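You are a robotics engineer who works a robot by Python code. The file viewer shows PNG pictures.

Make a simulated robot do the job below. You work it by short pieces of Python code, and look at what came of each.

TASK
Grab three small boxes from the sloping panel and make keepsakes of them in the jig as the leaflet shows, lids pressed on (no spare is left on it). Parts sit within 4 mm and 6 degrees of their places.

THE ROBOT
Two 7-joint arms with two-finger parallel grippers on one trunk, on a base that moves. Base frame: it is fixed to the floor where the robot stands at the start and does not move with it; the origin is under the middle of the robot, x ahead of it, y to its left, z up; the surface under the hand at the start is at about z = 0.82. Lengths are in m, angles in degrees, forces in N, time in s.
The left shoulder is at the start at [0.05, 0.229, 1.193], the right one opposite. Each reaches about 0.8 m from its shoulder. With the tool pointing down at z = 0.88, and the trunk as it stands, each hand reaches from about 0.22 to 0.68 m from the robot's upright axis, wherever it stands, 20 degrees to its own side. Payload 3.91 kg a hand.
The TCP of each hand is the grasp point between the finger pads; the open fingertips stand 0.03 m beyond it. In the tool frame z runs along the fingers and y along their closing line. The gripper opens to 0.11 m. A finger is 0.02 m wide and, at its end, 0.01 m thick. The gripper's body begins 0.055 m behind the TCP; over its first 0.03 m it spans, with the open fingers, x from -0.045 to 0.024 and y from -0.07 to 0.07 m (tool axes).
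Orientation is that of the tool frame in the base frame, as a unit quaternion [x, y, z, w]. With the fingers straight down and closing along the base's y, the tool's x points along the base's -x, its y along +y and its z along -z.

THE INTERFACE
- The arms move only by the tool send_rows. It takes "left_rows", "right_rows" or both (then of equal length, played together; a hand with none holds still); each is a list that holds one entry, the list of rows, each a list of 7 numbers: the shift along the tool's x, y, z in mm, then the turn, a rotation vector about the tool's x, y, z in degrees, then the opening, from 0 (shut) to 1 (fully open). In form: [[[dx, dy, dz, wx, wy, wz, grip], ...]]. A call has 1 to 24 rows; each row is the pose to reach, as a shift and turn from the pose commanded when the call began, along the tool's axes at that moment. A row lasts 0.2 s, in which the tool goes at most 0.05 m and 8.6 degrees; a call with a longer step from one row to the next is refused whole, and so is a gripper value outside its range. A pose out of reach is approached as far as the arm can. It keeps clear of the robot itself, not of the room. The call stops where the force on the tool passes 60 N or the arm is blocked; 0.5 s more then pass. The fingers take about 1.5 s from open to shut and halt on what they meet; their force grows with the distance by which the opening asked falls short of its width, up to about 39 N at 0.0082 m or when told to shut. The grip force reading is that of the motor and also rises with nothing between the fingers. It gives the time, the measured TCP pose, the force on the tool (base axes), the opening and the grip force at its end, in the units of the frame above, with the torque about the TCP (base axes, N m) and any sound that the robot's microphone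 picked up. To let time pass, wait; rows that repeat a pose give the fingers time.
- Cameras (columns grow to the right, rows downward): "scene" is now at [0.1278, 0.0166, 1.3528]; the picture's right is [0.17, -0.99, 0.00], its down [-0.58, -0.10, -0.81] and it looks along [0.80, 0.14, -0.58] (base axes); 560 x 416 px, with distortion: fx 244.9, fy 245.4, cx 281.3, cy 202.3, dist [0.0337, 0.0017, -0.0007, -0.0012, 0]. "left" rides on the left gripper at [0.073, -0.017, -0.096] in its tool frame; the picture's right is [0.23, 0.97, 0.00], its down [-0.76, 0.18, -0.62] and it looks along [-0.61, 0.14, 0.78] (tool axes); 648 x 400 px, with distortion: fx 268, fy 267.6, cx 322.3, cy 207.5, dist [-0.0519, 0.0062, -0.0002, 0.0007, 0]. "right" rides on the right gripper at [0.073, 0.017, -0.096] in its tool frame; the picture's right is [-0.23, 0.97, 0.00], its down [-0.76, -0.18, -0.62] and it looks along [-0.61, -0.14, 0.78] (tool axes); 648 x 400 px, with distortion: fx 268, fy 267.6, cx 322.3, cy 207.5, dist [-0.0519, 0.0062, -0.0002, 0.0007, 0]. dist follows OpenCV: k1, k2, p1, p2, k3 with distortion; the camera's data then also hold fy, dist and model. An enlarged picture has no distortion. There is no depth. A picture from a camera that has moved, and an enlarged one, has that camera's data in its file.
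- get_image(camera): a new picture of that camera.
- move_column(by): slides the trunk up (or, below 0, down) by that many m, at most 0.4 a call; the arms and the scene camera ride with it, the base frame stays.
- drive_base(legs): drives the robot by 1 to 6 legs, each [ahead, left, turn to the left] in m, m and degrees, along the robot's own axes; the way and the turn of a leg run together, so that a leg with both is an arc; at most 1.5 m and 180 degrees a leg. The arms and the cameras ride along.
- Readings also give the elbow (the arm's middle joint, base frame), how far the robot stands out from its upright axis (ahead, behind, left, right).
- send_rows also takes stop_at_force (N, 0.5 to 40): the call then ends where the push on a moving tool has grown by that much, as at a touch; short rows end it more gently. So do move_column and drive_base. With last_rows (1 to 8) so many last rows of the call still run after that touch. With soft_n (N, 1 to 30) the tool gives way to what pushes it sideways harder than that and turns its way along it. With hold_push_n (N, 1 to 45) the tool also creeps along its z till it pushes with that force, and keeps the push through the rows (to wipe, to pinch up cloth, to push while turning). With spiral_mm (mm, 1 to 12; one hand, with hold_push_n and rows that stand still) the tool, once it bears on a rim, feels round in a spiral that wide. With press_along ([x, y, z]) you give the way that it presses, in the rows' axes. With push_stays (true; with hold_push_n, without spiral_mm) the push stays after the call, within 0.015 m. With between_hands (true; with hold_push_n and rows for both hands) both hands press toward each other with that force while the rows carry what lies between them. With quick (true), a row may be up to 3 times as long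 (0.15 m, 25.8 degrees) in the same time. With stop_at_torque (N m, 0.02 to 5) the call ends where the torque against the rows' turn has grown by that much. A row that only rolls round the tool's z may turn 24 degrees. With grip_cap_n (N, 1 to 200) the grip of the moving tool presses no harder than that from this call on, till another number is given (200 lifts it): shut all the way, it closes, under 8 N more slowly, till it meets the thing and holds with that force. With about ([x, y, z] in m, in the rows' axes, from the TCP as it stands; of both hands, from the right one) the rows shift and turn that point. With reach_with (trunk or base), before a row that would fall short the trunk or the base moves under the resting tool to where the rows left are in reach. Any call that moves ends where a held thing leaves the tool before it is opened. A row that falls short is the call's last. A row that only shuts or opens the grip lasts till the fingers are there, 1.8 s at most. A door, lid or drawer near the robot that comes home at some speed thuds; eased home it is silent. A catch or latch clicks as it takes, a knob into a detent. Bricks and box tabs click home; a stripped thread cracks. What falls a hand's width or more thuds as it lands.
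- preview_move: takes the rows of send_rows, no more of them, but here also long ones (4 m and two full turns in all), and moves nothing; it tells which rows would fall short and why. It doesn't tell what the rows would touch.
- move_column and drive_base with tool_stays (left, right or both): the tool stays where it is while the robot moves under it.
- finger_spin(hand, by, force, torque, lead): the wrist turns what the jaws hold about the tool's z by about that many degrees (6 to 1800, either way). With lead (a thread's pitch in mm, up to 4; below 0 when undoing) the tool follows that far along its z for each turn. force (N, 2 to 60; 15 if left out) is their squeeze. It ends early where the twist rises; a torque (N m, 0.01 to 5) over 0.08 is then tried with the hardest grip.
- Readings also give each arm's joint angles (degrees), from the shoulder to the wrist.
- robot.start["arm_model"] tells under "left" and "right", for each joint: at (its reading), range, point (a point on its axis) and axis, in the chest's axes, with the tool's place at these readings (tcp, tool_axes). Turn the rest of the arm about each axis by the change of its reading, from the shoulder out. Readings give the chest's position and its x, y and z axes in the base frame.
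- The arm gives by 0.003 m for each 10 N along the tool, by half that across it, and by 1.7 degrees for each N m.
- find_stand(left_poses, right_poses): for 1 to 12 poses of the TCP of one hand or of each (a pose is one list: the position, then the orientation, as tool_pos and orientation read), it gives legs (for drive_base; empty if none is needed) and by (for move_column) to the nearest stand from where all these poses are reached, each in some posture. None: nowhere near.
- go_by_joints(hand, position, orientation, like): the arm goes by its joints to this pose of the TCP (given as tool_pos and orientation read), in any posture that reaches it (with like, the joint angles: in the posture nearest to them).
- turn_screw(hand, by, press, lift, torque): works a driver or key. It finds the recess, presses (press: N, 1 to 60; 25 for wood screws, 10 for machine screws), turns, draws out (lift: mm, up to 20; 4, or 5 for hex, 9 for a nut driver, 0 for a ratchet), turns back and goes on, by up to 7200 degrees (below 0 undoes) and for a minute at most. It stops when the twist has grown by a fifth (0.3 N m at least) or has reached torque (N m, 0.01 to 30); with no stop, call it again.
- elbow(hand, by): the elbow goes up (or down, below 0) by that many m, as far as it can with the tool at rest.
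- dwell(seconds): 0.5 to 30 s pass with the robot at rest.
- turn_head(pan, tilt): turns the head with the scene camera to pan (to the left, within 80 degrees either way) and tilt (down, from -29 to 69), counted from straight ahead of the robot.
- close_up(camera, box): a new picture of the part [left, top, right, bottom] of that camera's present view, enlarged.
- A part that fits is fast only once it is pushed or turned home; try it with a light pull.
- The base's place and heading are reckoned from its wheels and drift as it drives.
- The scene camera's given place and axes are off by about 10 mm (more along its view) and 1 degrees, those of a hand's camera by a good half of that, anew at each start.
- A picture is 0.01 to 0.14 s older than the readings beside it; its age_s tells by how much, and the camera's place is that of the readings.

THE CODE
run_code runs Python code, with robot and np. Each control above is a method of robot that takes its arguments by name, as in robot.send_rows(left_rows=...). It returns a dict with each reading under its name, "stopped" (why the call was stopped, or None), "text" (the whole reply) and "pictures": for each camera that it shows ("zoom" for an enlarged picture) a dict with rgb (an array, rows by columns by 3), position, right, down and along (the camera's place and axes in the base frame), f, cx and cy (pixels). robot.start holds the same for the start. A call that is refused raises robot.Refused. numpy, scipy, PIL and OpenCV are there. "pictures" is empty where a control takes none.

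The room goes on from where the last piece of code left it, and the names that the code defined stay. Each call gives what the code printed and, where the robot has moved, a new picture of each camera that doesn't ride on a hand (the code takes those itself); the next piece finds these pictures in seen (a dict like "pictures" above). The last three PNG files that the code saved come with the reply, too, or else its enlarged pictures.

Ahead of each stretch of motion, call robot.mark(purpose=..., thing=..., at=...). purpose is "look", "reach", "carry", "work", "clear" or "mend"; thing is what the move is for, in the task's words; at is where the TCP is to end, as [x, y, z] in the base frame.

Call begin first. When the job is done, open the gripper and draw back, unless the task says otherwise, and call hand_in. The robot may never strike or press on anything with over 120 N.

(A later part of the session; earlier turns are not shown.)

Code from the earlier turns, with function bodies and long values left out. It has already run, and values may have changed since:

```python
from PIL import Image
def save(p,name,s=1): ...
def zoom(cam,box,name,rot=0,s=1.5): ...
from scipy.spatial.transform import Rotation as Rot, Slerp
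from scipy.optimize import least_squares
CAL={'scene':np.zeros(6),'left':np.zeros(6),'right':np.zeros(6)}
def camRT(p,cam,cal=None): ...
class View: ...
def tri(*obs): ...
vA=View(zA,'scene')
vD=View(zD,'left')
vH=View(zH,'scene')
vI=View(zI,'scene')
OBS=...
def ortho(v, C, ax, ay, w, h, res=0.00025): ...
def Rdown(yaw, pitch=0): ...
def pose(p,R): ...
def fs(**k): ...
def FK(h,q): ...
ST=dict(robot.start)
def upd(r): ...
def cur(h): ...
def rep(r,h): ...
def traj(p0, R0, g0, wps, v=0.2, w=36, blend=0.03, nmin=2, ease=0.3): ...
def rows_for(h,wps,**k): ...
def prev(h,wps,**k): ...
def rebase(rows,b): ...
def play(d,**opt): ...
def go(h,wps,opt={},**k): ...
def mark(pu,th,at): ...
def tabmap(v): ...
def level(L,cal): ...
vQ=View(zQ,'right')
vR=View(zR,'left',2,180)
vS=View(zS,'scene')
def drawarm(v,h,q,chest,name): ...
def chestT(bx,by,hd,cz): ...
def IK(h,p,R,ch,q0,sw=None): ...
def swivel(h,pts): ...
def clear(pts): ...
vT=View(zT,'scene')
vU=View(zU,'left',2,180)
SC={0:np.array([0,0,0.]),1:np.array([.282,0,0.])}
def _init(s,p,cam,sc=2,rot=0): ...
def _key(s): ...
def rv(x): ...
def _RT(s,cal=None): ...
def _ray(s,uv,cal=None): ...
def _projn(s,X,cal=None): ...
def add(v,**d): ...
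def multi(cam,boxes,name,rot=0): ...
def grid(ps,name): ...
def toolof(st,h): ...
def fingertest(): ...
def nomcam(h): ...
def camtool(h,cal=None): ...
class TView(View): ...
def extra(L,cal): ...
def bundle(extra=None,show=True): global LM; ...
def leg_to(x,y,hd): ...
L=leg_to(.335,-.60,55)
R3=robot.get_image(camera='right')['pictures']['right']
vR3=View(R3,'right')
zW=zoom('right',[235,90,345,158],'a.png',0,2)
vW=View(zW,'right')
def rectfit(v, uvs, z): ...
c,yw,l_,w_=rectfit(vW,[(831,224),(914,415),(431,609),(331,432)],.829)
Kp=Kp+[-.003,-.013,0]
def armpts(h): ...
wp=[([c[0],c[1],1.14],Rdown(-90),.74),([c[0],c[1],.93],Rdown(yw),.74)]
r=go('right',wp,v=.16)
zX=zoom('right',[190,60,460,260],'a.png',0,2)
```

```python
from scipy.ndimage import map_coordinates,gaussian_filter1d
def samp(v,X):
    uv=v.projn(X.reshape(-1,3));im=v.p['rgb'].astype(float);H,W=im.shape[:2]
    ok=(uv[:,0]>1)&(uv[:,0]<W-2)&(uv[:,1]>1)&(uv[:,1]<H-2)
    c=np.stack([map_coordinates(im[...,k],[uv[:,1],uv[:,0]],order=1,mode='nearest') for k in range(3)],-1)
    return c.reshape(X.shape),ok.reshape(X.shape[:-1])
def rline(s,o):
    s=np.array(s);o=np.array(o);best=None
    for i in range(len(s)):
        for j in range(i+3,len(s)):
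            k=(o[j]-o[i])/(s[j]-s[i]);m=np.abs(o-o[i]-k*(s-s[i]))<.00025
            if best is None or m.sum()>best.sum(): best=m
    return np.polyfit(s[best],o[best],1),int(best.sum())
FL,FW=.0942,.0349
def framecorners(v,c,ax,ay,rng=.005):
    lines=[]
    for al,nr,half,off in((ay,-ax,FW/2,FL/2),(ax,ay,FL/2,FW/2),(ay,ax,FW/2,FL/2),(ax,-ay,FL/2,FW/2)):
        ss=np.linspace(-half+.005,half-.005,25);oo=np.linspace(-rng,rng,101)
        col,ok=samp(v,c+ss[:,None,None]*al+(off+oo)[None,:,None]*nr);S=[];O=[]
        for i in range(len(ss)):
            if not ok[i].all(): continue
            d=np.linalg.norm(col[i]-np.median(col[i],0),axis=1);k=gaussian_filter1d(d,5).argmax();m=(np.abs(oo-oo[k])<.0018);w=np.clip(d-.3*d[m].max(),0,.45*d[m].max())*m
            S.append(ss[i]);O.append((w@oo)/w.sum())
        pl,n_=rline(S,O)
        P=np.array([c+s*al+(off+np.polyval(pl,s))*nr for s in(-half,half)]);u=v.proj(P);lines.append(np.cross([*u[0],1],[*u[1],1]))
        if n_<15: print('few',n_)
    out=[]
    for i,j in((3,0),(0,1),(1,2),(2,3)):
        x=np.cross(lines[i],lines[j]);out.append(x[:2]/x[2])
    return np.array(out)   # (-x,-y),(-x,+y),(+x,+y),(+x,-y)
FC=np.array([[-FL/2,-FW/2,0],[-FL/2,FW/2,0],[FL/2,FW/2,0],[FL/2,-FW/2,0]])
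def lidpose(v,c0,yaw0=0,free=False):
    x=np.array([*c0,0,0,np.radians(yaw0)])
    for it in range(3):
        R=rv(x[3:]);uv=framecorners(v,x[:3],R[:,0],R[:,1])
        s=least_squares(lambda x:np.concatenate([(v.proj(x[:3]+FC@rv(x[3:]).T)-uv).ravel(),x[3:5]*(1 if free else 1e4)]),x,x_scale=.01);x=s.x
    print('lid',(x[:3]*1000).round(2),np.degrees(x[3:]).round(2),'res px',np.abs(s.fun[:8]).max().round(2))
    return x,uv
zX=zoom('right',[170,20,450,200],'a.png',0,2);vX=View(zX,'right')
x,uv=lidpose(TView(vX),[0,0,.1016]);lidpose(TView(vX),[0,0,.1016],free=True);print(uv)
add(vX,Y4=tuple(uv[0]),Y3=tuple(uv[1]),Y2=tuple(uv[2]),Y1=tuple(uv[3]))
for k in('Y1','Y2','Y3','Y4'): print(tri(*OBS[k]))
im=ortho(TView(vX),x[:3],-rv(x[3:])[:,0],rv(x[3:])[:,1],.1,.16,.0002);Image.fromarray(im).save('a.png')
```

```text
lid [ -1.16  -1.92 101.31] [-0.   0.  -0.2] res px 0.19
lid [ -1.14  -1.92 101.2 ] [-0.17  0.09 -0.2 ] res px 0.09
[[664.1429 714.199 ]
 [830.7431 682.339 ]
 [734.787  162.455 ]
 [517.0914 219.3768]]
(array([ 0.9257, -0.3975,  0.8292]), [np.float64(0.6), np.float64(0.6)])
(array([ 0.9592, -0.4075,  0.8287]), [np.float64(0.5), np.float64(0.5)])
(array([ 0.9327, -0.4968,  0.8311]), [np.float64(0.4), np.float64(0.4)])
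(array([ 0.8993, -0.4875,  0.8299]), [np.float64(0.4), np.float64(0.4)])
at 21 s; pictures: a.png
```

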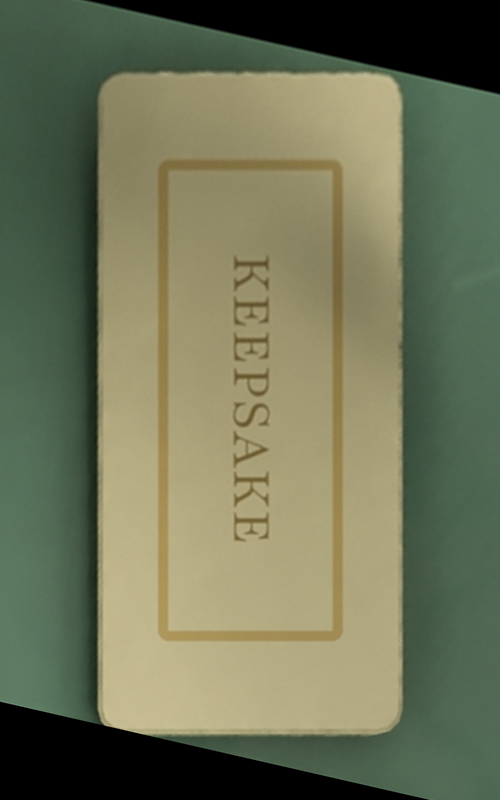

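```python
CAL[('S',0)]=np.array([.002539,-.00089,np.radians(-.0676)])
B=np.array([LM[k] for k in('B1','B2','B3','B4')]);cb=B.mean(0);nb=(B[2]+B[3]-B[0]-B[1]);nb[2]=0;nb/=np.linalg.norm(nb)
print(cb,'bottom',vU.onplane((620,531),cb+nb*.0305,nb),vI.onplane((500,526),cb+nb*.0305,nb))
cr,yr,l_,w_=rectfit(vH,[(306,309),(295,440),(831,473),(822,340)],.829);print(cr,yr,l_,w_)
nr=np.array([np.sin(np.radians(yr)),-np.cos(np.radians(yr)),0]);print(vH.onplane((560,557),cr+nr*.0305,nr))
# panel frame
es=LM['C4']-LM['C1'];es/=np.linalg.norm(es);el=LM['C2']-LM['C1'];el-=es*(es@el);el/=np.linalg.norm(el);en=np.cross(es,el)
print('slope',np.degrees(np.arcsin(es[2])),el,en)
def pan(X): return (np.array([es,el,en])@(X-LM['C1'])*1000).round(1)
for k in('Sr','Sb','Sy','Dy1','Dy2','Db1'): print(k,pan(LM[k]))
for o in[[(vS,(178,423)),(vR,(308,545)),(vA,(143,562))],[(vS,(226,448)),(vR,(375,555)),(vA,(231,567))],[(vS,(316,270)),(vR,(392,343)),(vA,(253,361))],[(vS,(365,291)),(vR,(453,350)),(vA,(334,364))],
 [(vS,(356,230)),(vR,(415,286)),(vA,(285,304))],[(vS,(406,249)),(vR,(476,294)),(vA,(364,308))],[(vS,(481,89)),(vR,(485,111))],[(vS,(532,107)),(vR,(544,117))]]:
    X,e=tri(*o);print(pan(X),e)
Image.fromarray(np.hstack([ortho(v,LM['C1']+es*.15+el*.15+en*.0165,es,el,.32,.32,.0005) for v in(vS,vR)])).save('a.png')
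ex=LM['J4']-LM['J1'];ex[2]=0;ex/=np.linalg.norm(ex);ey=np.cross([0,0,1],ex);jigc=sum(LM['J%d'%i] for i in(1,2,3,4))/4
Image.fromarray(np.vstack([ortho(v,jigc*[1,1,0]+[0,0,.830],ex,ey,.33,.17,.00025) for v in(vD,vT)])).save('b.png')
```

```text
[1.0026 0.3608 0.8291] bottom [0.972  0.3603 0.8181] [0.9721 0.3611 0.8168]
[0.696  0.0125 0.829 ] -86.16581868180879 0.09450622966172574 0.03428152080953981
[0.6656 0.0101 0.8176]
slope 23.891145373908728 [-0.0662  0.9978 -0.003 ] [-0.4043 -0.024   0.9143]
Sr [ 8.3 52.7 11.4]
Sb [  8.8 150.7  11.3]
Sy [  9.1 247.8  11.8]
Dy1 [100.9 247.2  11.8]
Dy2 [226.8 245.9  12.4]
Db1 [100.2 149.6  11.7]
[ 30.3 265.1  15.3] [np.float64(0.4), np.float64(0.1), np.float64(0.6)]
[ 30.7 230.8  14.6] [np.float64(0.4), np.float64(0.3), np.float64(0.4)]
[127.5 263.6  16.4] [np.float64(0.4), np.float64(0.8), np.float64(0.5)]
[128.1 229.8  16.3] [np.float64(0.2), np.float64(0.0), np.float64(0.2)]
[156.5 262.8  16.5] [np.float64(0.8), np.float64(0.3), np.float64(0.8)]
[156.8 228.7  16.5] [np.float64(0.3), np.float64(0.1), np.float64(0.2)]
[253.  261.1  18.5] [np.float64(0.4), np.float64(0.4)]
[252.7 225.9  19.2] [np.float64(0.0), np.float64(0.0)]
at 21 s; pictures: a.png, b.png
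```

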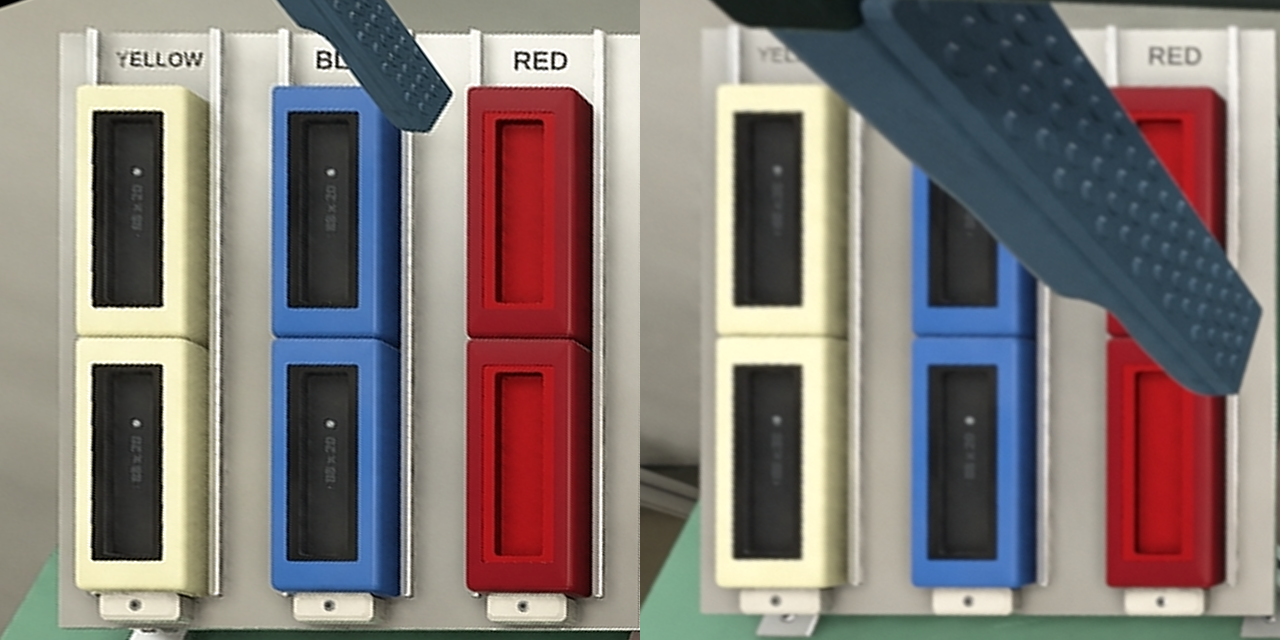

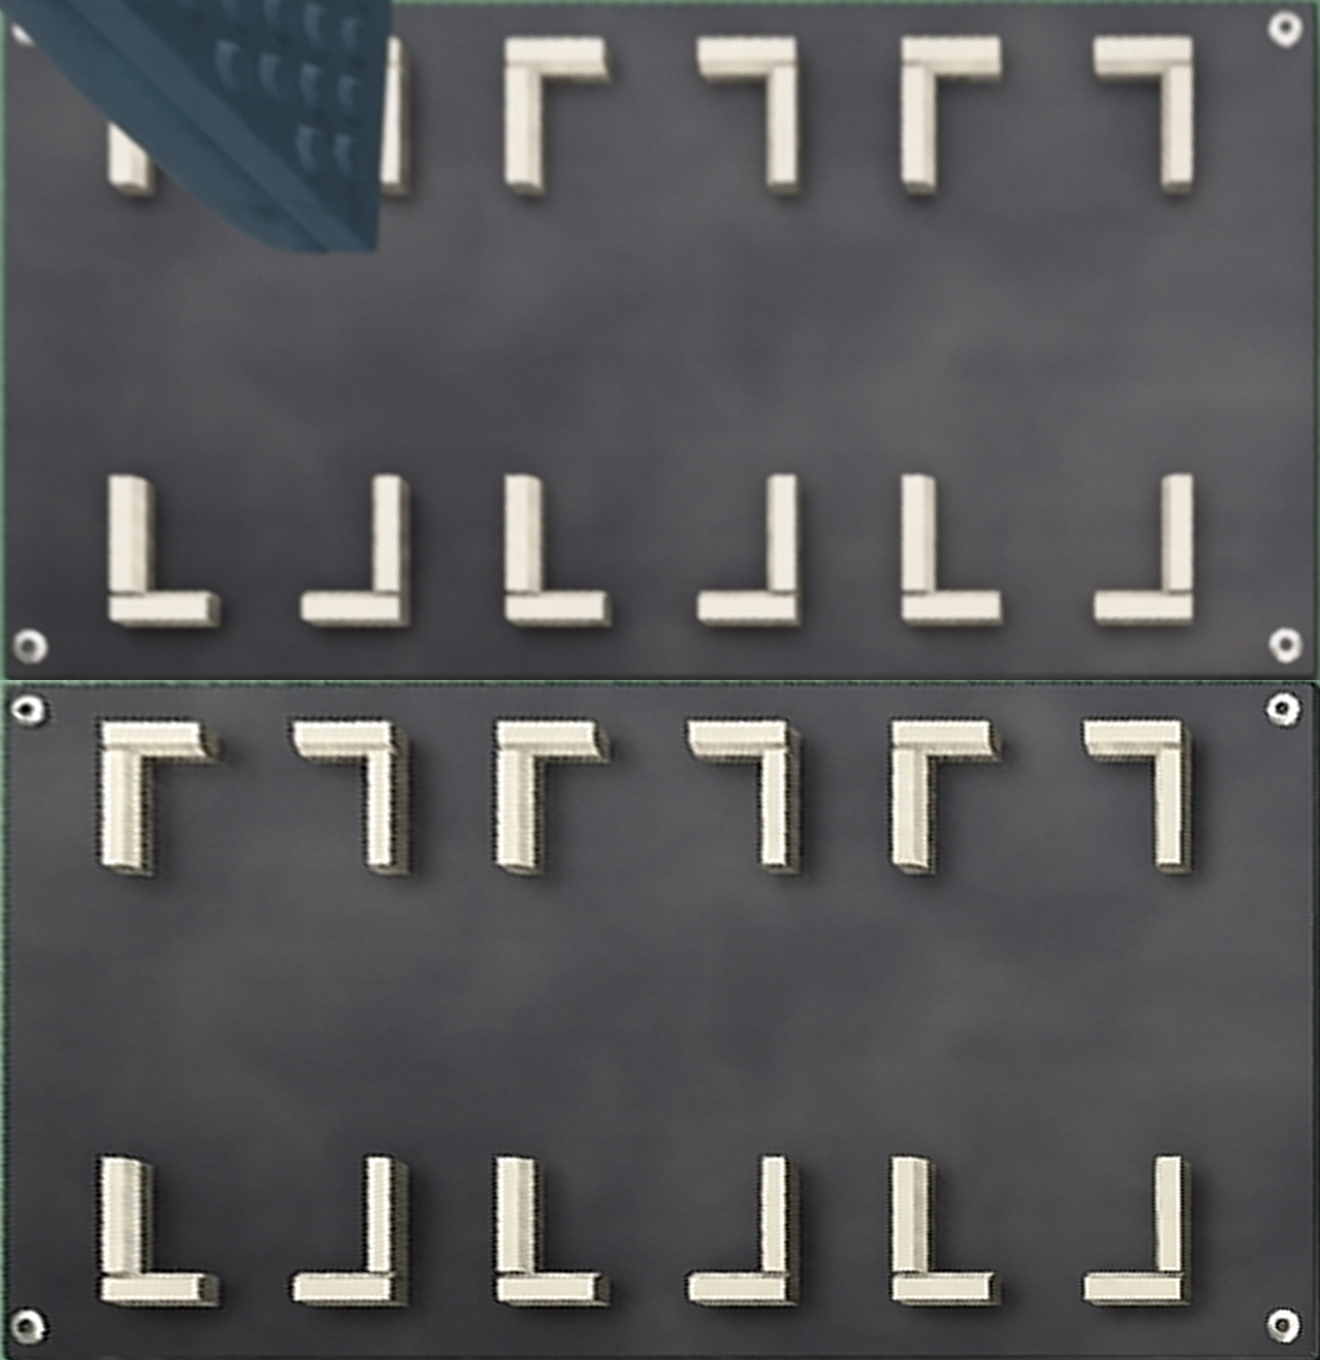

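```python
def rel(h,d,w=(0,0,0)):
    p,R=cur(h);return p+R.apply(np.array(d)),R*Rot.from_rotvec(w)
def grip(h,g,**opt): return play({h:[[0,0,0,0,0,0,g]]},**opt)
p,R=rel('right',[x[0],x[1],x[2]-.021],[0,0,x[5]])
mark('reach','cream lid',p)
r=go('right',[(p,R,.72)],v=.1)
r=grip('right',0,grip_cap_n=30)
print('clear',clear(armpts('right')))
def held(h,name='a.png'):
    box=[130,0,500,290] if h=='right' else [148,0,518,290]
    return View(zoom(h,box,name,0,2),h)
v=held('right');x,uv=lidpose(TView(v),[0,0,.021],free=True)
```

```text
t 22.4 stopped: None | right [ 0.9296 -0.4488  0.8502] yaw -106.10 z [-0.0032 -0.0024 -1.    ] F [-0.6, -2.2, 2.1] T [-0.03, 0.05, -0.01] w 0.0782 gf 0.0 q [91.9, 58.1, -121.7, 84.5, -85.6, 60.4, 5.4] elbow [0.8636, -0.6987, 1.1878]
    ["right joints allow a turn about the tool's z of: [170.0, -170.0]"]
t 25.0 stopped: None | right [ 0.9293 -0.4489  0.8502] yaw -106.01 z [ 0.  0. -1.] F [-0.1, 0.1, 2.5] T [0.02, 0.02, 0.03] w 0.0 gf 0.2 q [91.9, 58.2, -121.6, 84.6, -85.7, 60.2, 5.4] elbow [0.8622, -0.7006, 1.1878]
    ["right joints allow a turn about the tool's z of: [170.0, -170.0]"]
clear 0.09839542011651126
few 6
few 13
few 11
few 5
few 11
few 11
few 9
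few 8
few 11
few 10
few 9
lid [-12.26  -2.    50.19] [-27.25 -12.33  -5.  ] res px 1.06
at 25 s; pictures: scene, a.png
```

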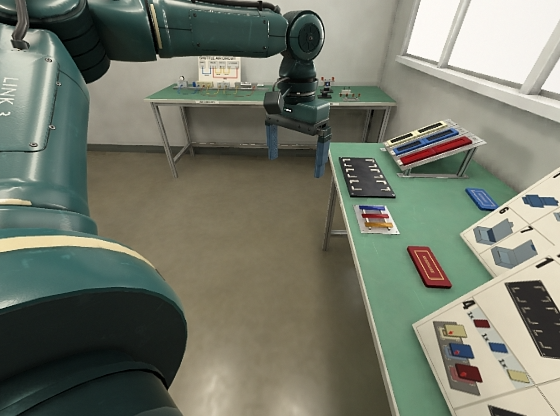

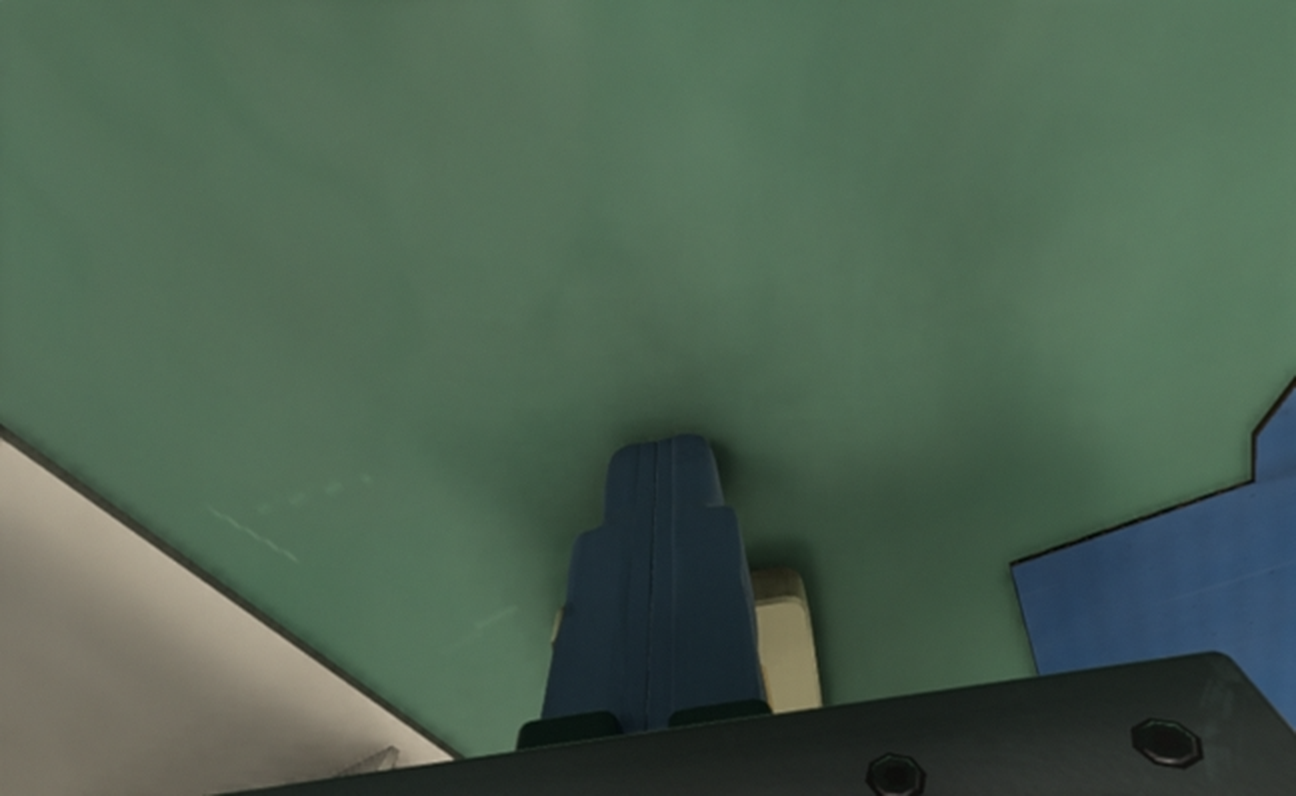

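```python
print(r['text'])
for uv in[(804,597),(820,705),(552,640)]: print(v.onz(uv,.8305),TView(v).onz(uv,.020))
print(v.onz((790,567),.82),v.onz((1012,564),.821),v.onz((393,747),.822))
# table height from the carton's corner and a scratch, seen from 0.93 and 0.85
vX0=vX
Image.fromarray(vX.p['rgb']).resize((1296,796),Image.LANCZOS).save('a.png')
save(robot.get_image(camera='right')['pictures']['right'],'r.png',2);vShut=v
```

```text
time_s: 25.0
left_tool_pos: [0.3304, -0.0225, 1.1504]
left_orientation: [-0.458, 0.889, 0.001, 0.0]
left_force: [0.1, 0.6, 0.2]
left_mean force: [-0.03, 0.0, -0.02]
left_torque: [-0.04, -0.03, 0.02]
left_grip_width: 0.11
left_grasp_force: 0.1
left_joint angles: [-38.3, 130.5, 41.8, 89.7, 120.7, -86.4, 25.5]
left_elbow: [0.0776, -0.1853, 1.3484]
right_tool_pos: [0.9293, -0.4489, 0.8502]
right_orientation: [0.799, 0.602, 0.0, 0.0]
right_force: [-0.1, 0.1, 2.5]
right_mean force: [-0.01, -0.19, 2.71]
right_torque: [0.02, 0.02, 0.03]
right_grip_width: 0.0
right_grasp_force: 0.2
right_joint angles: [91.9, 58.2, -121.6, 84.6, -85.7, 60.2, 5.4]
right_elbow: [0.8622, -0.7006, 1.1878]
right joints allow a turn about the tool's z of: [170.0, -170.0]
trunk travel left (down, up): [-0.413, 0.09]
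robot x, y, heading: [0.3357, -0.6061, 54.4]
stands out: [0.572, 0.295, 0.529, 0.55]
chest position: [0.3351, -0.6054, 1.1914]
chest axes: [[0.5821, 0.8131, 0.0003], [-0.8131, 0.5821, -0.0002], [-0.0003, -0.0001, 1.0]]
head pan, tilt: [42.0, 36.0]
[ 0.9439 -0.484   0.8305] [-0.0295  0.024   0.02  ]
[ 0.934  -0.5191  0.8305] [-0.066   0.0243  0.02  ]
[ 0.8877 -0.4681  0.8305] [-0.0298 -0.0343  0.02  ]
[ 0.9425 -0.483   0.82  ] [ 0.9876 -0.5058  0.821 ] [ 0.8179 -0.4872  0.822 ]
at 25 s; pictures: a.png, r.png
```

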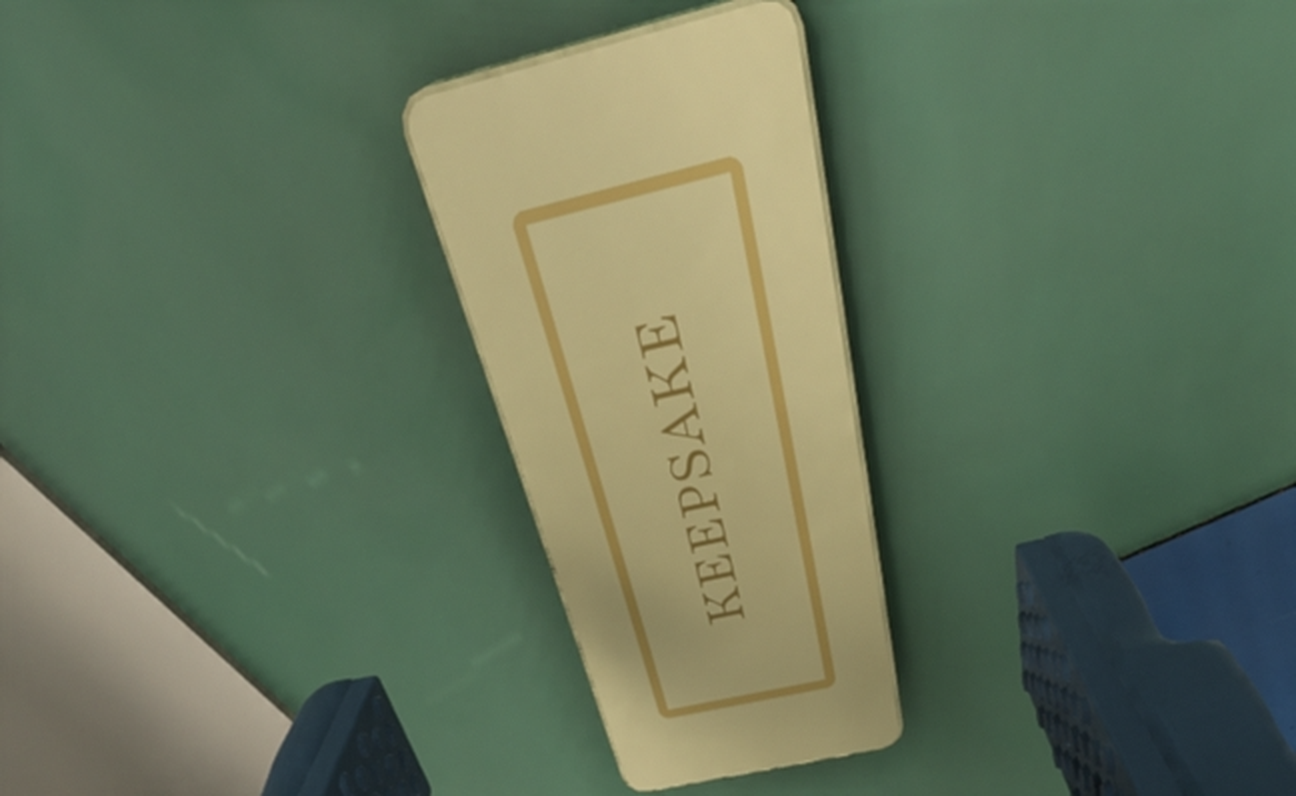

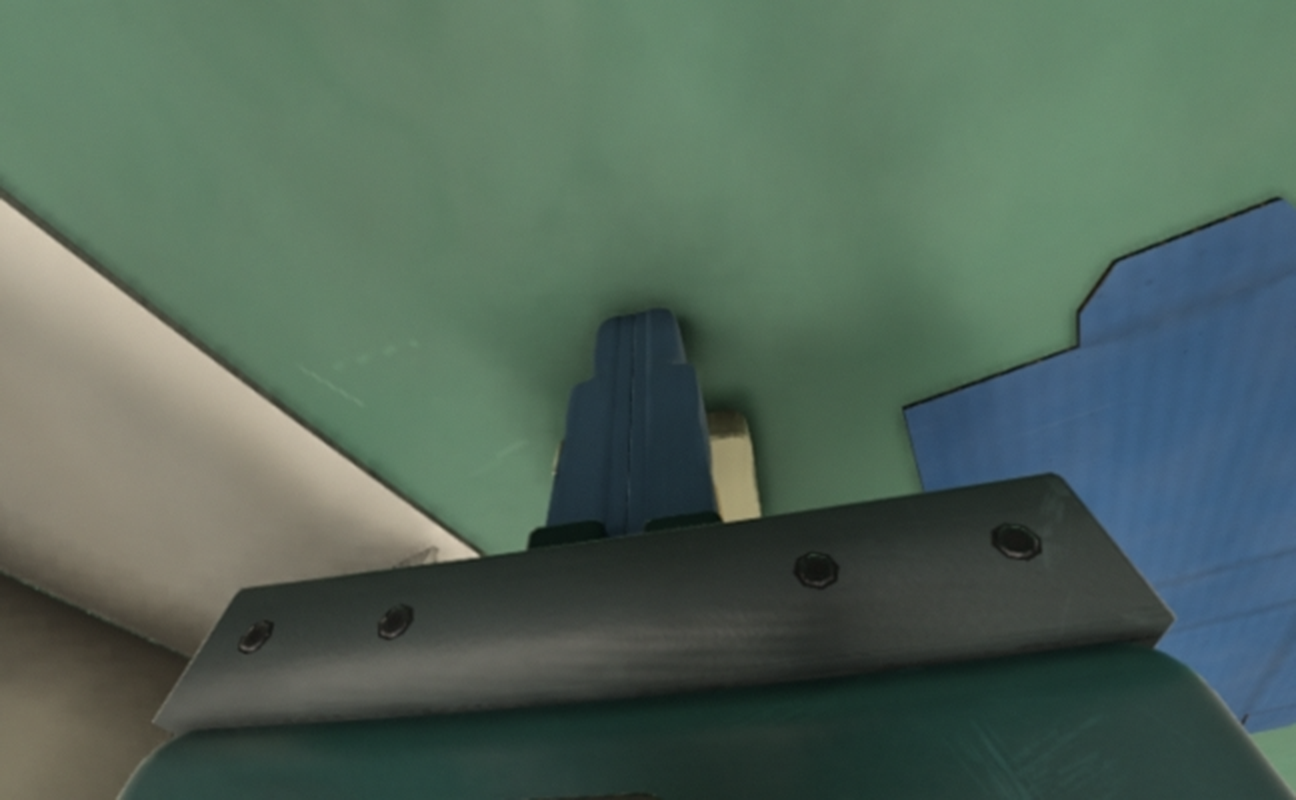

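```python
print(tri((vX,(353,466)),(vShut,(366,479))),tri((vX,(268,576)),(vShut,(296,560))))
p0,R0=cur('right');p,R=rel('right',[-.093,-.006,-.028])
mark('mend','cream lid',p-[0,0,.025])
r=go('right',[(p0+[0,0,.03],R0,.15),(p,R,.70)],v=.1)
print('clear',clear(armpts('right')))
v=held('right');x,uv=lidpose(TView(v),[0,0,.048],free=True)
```

```text
(array([ 0.8729, -0.418 ,  0.8197]), [np.float64(0.2), np.float64(0.2)]) (array([ 0.8431, -0.4268,  0.8194]), [np.float64(0.2), np.float64(0.2)])
t 27.2 stopped: None | right [ 0.8978 -0.5369  0.8777] yaw -106.01 z [ 0.0016  0.0012 -1.    ] F [-0.6, -0.5, -0.7] T [-0.01, -0.03, -0.01] w 0.0763 gf 0.0 q [97.6, 77.6, -122.2, 105.3, -95.3, 65.6, 8.8] elbow [0.8446, -0.804, 1.1888]
    ["right joints allow a turn about the tool's z of: [160.0, -180.0]"]
clear 0.08665682498043863
lid [-3.45  0.37 47.59] [ 0.01  0.02 -0.1 ] res px 0.09
at 27 s; pictures: scene, a.png
```

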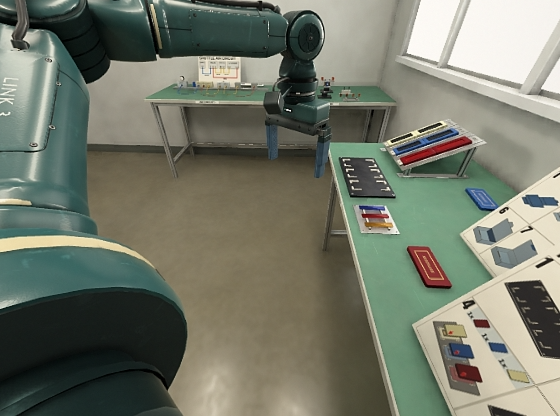

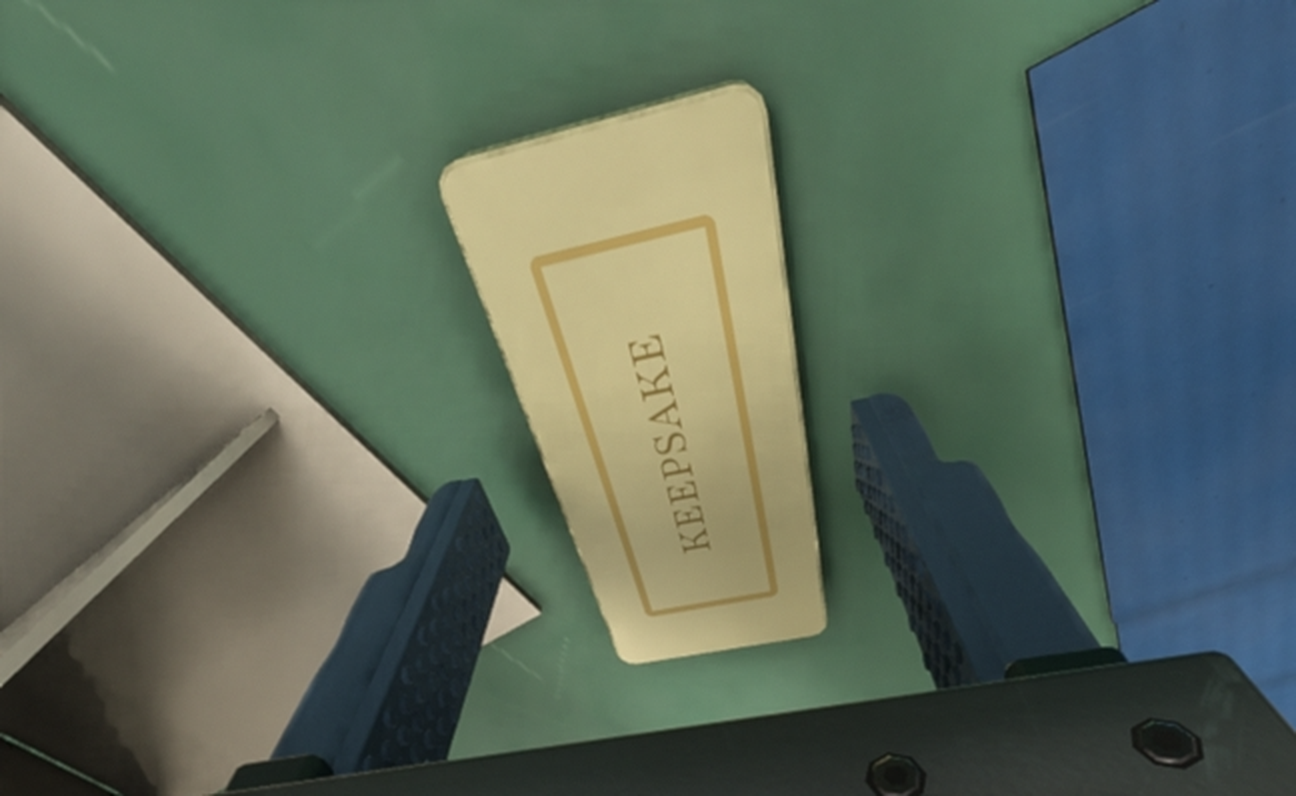

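```python
p,R=rel('right',[x[0],x[1],x[2]-.0223],[0,0,x[5]])
mark('mend','cream lid',p)
r=go('right',[(p,R,68/110)],v=.08)
r=play({'right':[[0,0,0,0,0,0,g/110] for g in(64.5,61.2,58)]},grip_cap_n=12)
v=held('right');x,uv=lidpose(TView(v),[0,0,.0223],free=True)
```

```text
t 28.6 stopped: None | right [ 0.8957 -0.5384  0.8529] yaw -106.01 z [ 0.  0. -1.] F [-0.8, -1.0, 0.6] T [0.01, -0.02, -0.03] w 0.0688 gf 0.1 q [94.1, 76.3, -123.2, 103.7, -96.5, 61.4, 9.2] elbow [0.8448, -0.7966, 1.1901]
    ["right joints allow a turn about the tool's z of: [160.0, -180.0]"]
t 29.8 stopped: None | right [ 0.8956 -0.5383  0.8529] yaw -106.01 z [ 0.  0. -1.] F [0.0, 0.3, 0.4] T [0.0, -0.02, 0.0] w 0.0605 gf 11.7 q [94.1, 76.3, -123.2, 103.7, -96.6, 61.4, 9.3] elbow [0.8448, -0.7966, 1.1901]
    ["right joints allow a turn about the tool's z of: [160.0, -180.0]"]
lid [-0.25 -0.29 22.71] [ 0.05  0.09 -0.1 ] res px 0.09
at 30 s; pictures: scene, a.png
```

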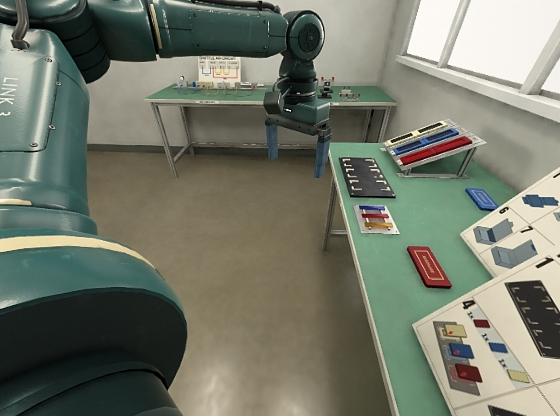

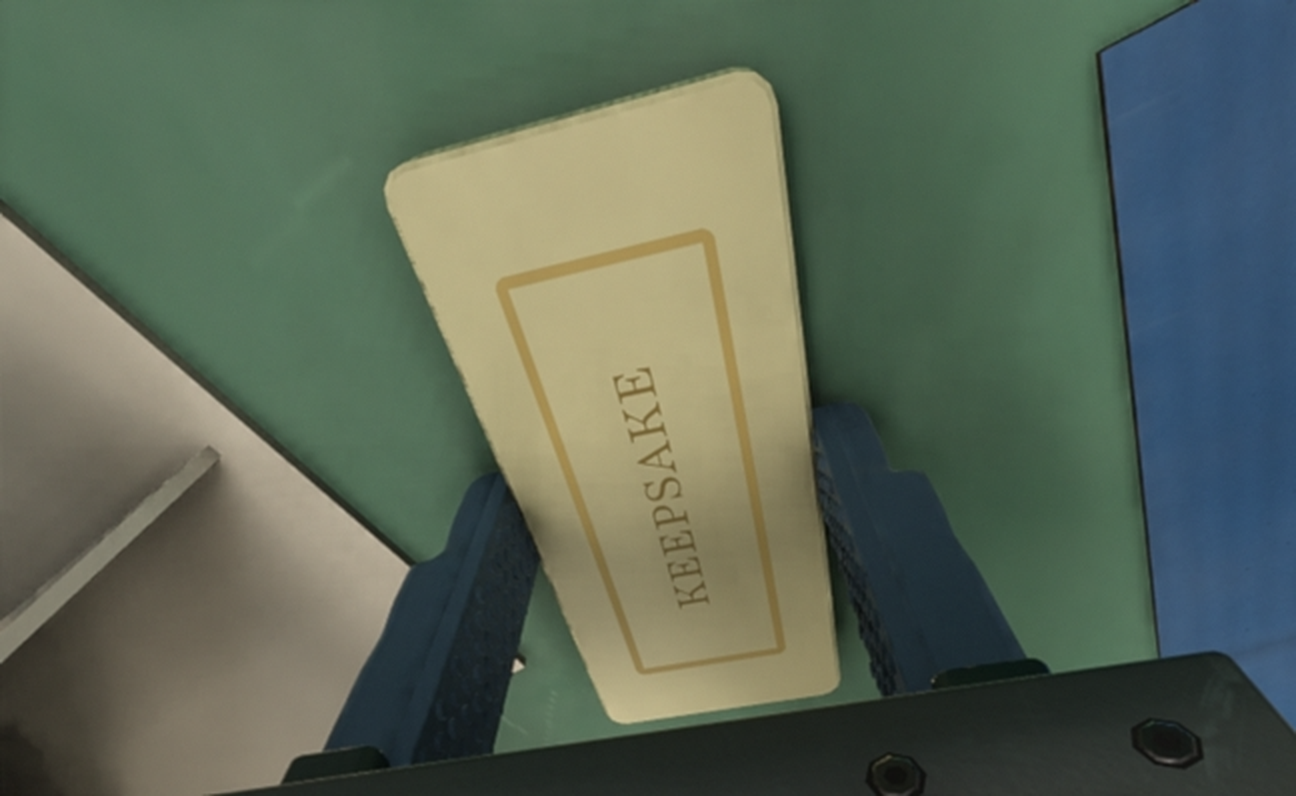

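```python
p0,R0=cur('right')
mark('carry','cream lid',[.92,-.59,1.18])
r=go('right',[(p0+[0,0,.03],R0,None),([.93,-.56,.98],R0,None),([.92,-.59,1.18],R0,None)],v=[.08,.16,.16])
v=held('right');x,uv=lidpose(TView(v),[0,0,.0223],free=True)
def panpt(s,l,n): return LM['C1']+es*s+el*l+en*n
WL=[panpt(.205,l,.037+.19) for l in(.051,.148,.246)]+[panpt(.205,.051,.037+.19+.05),np.array([.598,.163,1.05]),np.array([.598,.163,1.12])]+[jigc+ey*d+[0,0,.225] for d in(-.099,.099)]
WR=[np.array([1.003,.361,1.043]),np.array([.696,.012,1.043])]+[jigc+ey*d+[0,0,.23] for d in(-.099,.099)]
for st in[(.30,.40,18),(.30,.40,22),(.31,.40,20),(.31,.42,22),(.29,.40,25),(.30,.42,25),(.25,.33,5)]:
    Rc,tc=chestT(*st,1.1925);SL=Rc.apply([.05,.229,0])+tc;SR=Rc.apply([.05,-.229,0])+tc
    print(st,'edge %.3f'%(.513-.062*st[1]-st[0]),np.round([np.linalg.norm(w-SL) for w in WL],3),np.round([np.linalg.norm(w-SR) for w in WR],3))
```

```text
t 33.2 stopped: None | right [ 0.922  -0.5912  1.1781] yaw -106.01 z [ 0.  0. -1.] F [0.3, -0.1, -1.5] T [-0.02, 0.02, -0.01] w 0.0605 gf 11.8 q [147.3, 82.4, -120.0, 99.8, -78.1, 115.2, -1.4] elbow [0.8216, -0.8421, 1.2378]
    ["right joints allow a turn about the tool's z of: [170.0, -170.0]"]
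lid [-0.22 -0.29 22.69] [-0.05  0.06 -0.12] res px 0.07
(0.3, 0.4, 18) edge 0.188 [0.576 0.566 0.573 0.554 0.587 0.574 0.427 0.346] [0.625 0.366 0.303 0.453]
(0.3, 0.4, 22) edge 0.188 [0.592 0.582 0.589 0.57  0.594 0.582 0.439 0.361] [0.61  0.36  0.289 0.44 ]
(0.31, 0.4, 20) edge 0.178 [0.574 0.564 0.571 0.552 0.585 0.572 0.425 0.345] [0.608 0.355 0.29  0.443]
(0.31, 0.42, 22) edge 0.177 [0.585 0.572 0.575 0.563 0.605 0.592 0.442 0.354] [0.596 0.364 0.27  0.419]
(0.29, 0.4, 25) edge 0.198 [0.614 0.605 0.611 0.592 0.605 0.593 0.455 0.381] [0.608 0.364 0.284 0.434]
(0.3, 0.42, 25) edge 0.187 [0.606 0.594 0.597 0.584 0.615 0.603 0.458 0.374] [0.594 0.369 0.265 0.412]
(0.25, 0.33, 5) edge 0.243 [0.569 0.571 0.589 0.547 0.53  0.516 0.39  0.343] [0.744 0.416 0.428 0.575]
at 33 s; pictures: scene, a.png
```

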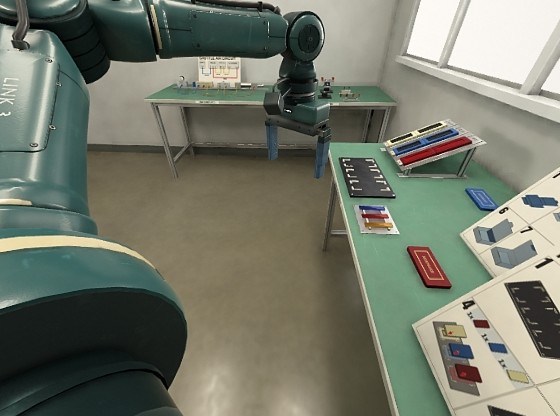

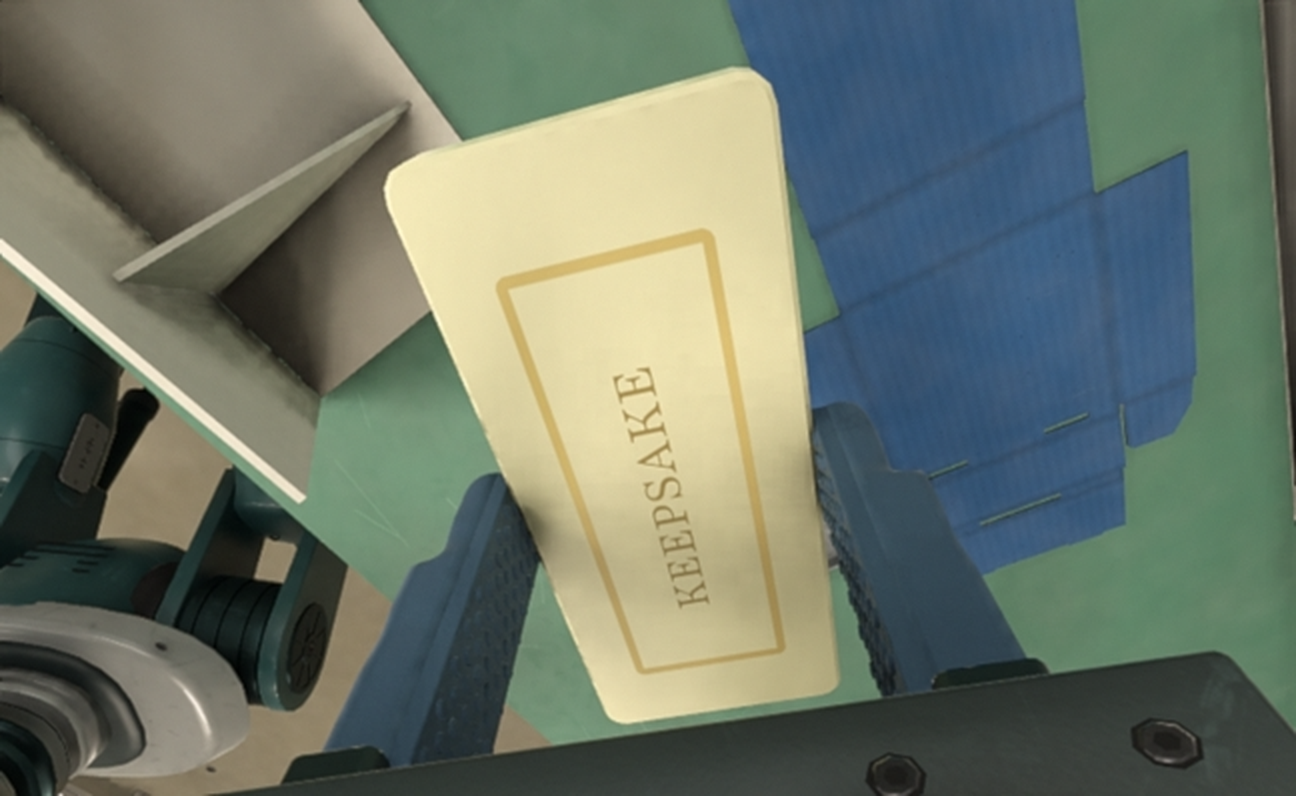

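```python
LIDY=x.copy()
mark('carry','cream lid',[.70,-.03,1.18])
r=upd(robot.drive_base(legs=[leg_to(.28,.365,10)]));rep(r,'right');rep(r,'left');print(r['robot x, y, heading'])
r=upd(robot.turn_head(pan=8,tilt=52))
CURS=3;SC[3]=np.array([.28,.365,0])
S3=robot.get_image(camera='scene')['pictures']['scene'];save(S3,'s.png',2);vS3=View(S3,'scene')
L3=robot.get_image(camera='left')['pictures']['left'];save(L3,'l.png',2)
```

```text
t 41.3 stopped: None | right [ 0.7115 -0.0462  1.1777] yaw -150.34 z [ 0.  0. -1.] F [0.7, 0.6, 0.8] T [-0.01, 0.02, -0.01] w 0.0605 gf 11.4 q [147.2, 82.5, -119.9, 100.0, -78.1, 115.2, -1.3] elbow [0.4663, -0.1563, 1.2362]
    ['cut short: leg 1']
t 41.3 stopped: None | left [0.6891 0.7725 1.1494] yaw 9.98 z [ 0.0018  0.0022 -1.    ] F [-0.8, 1.0, -0.3] T [-0.01, -0.01, -0.01] w 0.11 gf 0.1 q [-38.4, 130.5, 41.7, 89.8, 120.7, -86.3, 25.5] elbow [0.3941, 0.8359, 1.3512]
    ['cut short: leg 1']
[0.2831, 0.3532, 10.0]
at 43 s; pictures: scene, s.png, l.png
```

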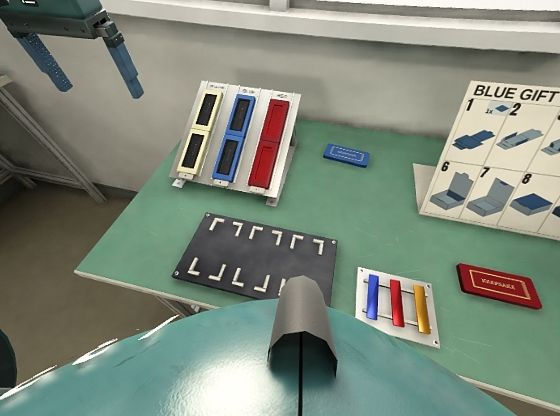

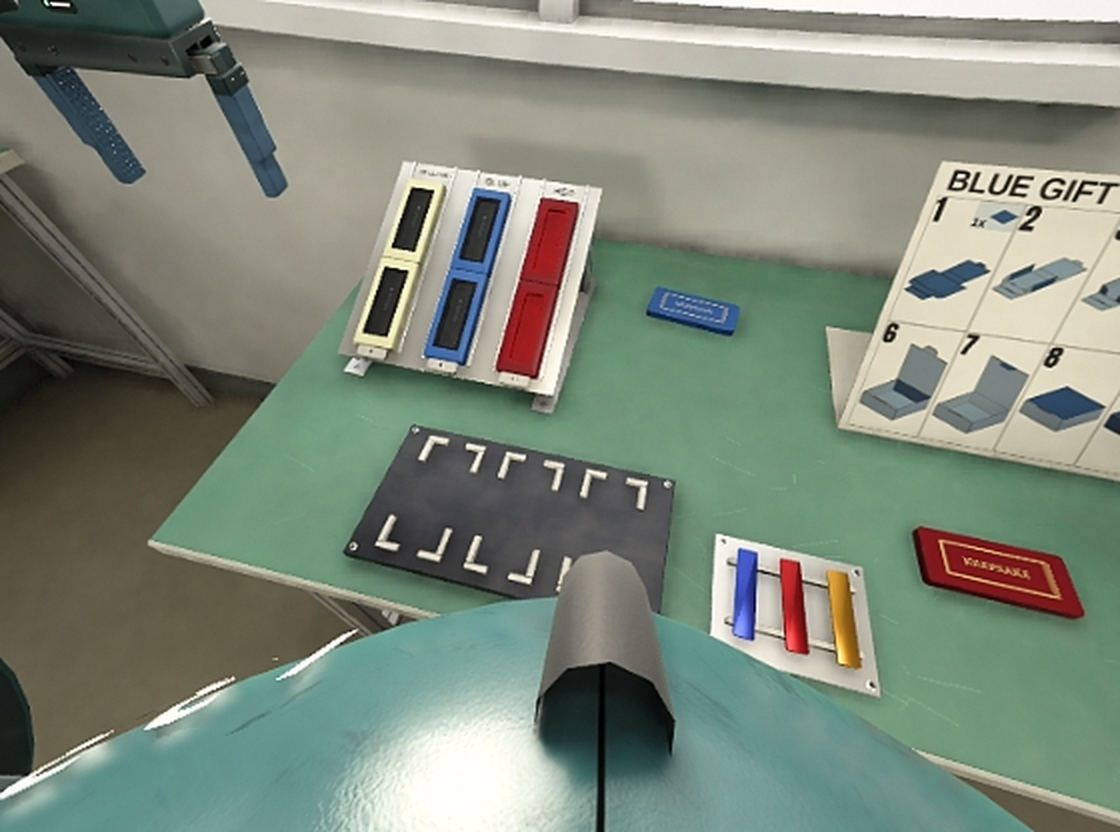

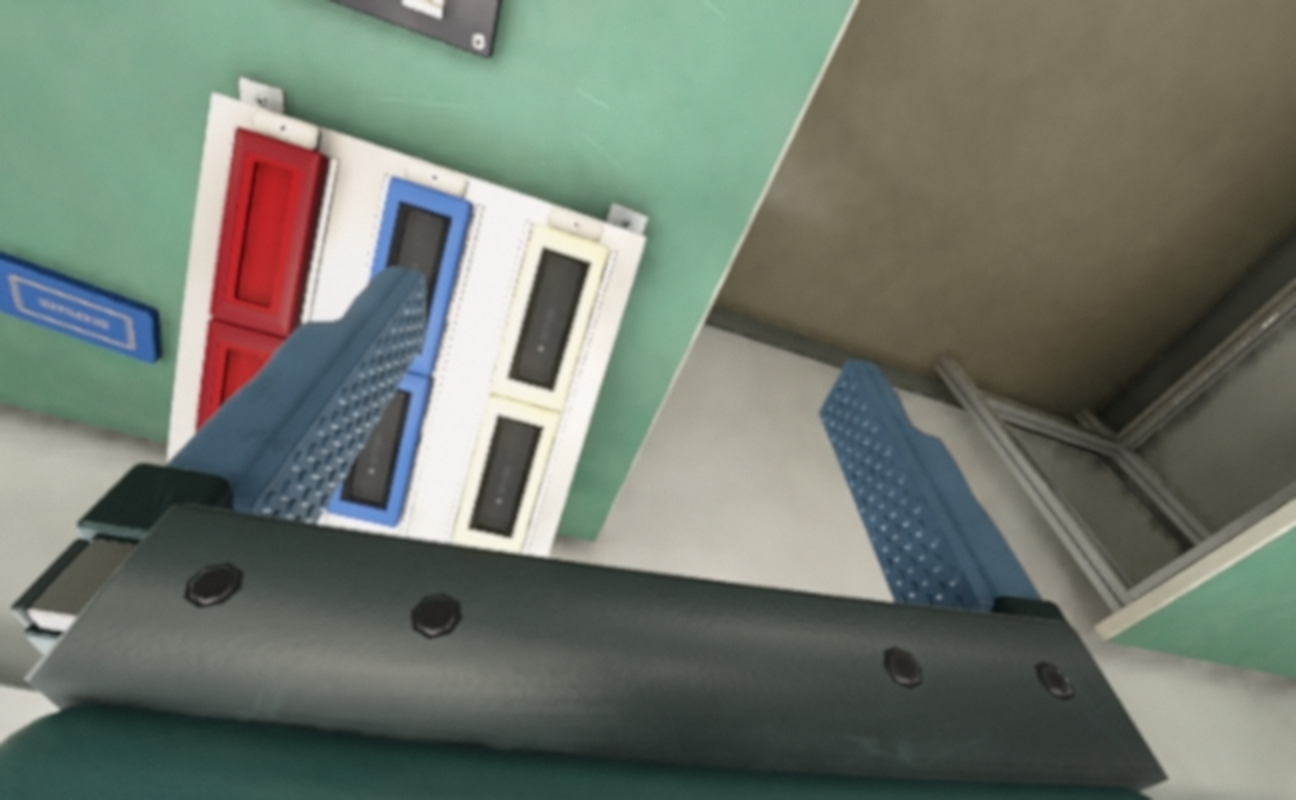

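```python
def Z(cam,box,name,rot=0): return View(zoom(cam,box,name,rot,2),cam,2,rot)
w1=Z('scene',[160,72,320,215],'a.png');w2=Z('scene',[160,200,450,360],'b.png');w3=Z('left',[70,0,350,285],'c.png',180)
```

```text
at 43 s; pictures: a.png, b.png, c.png
```

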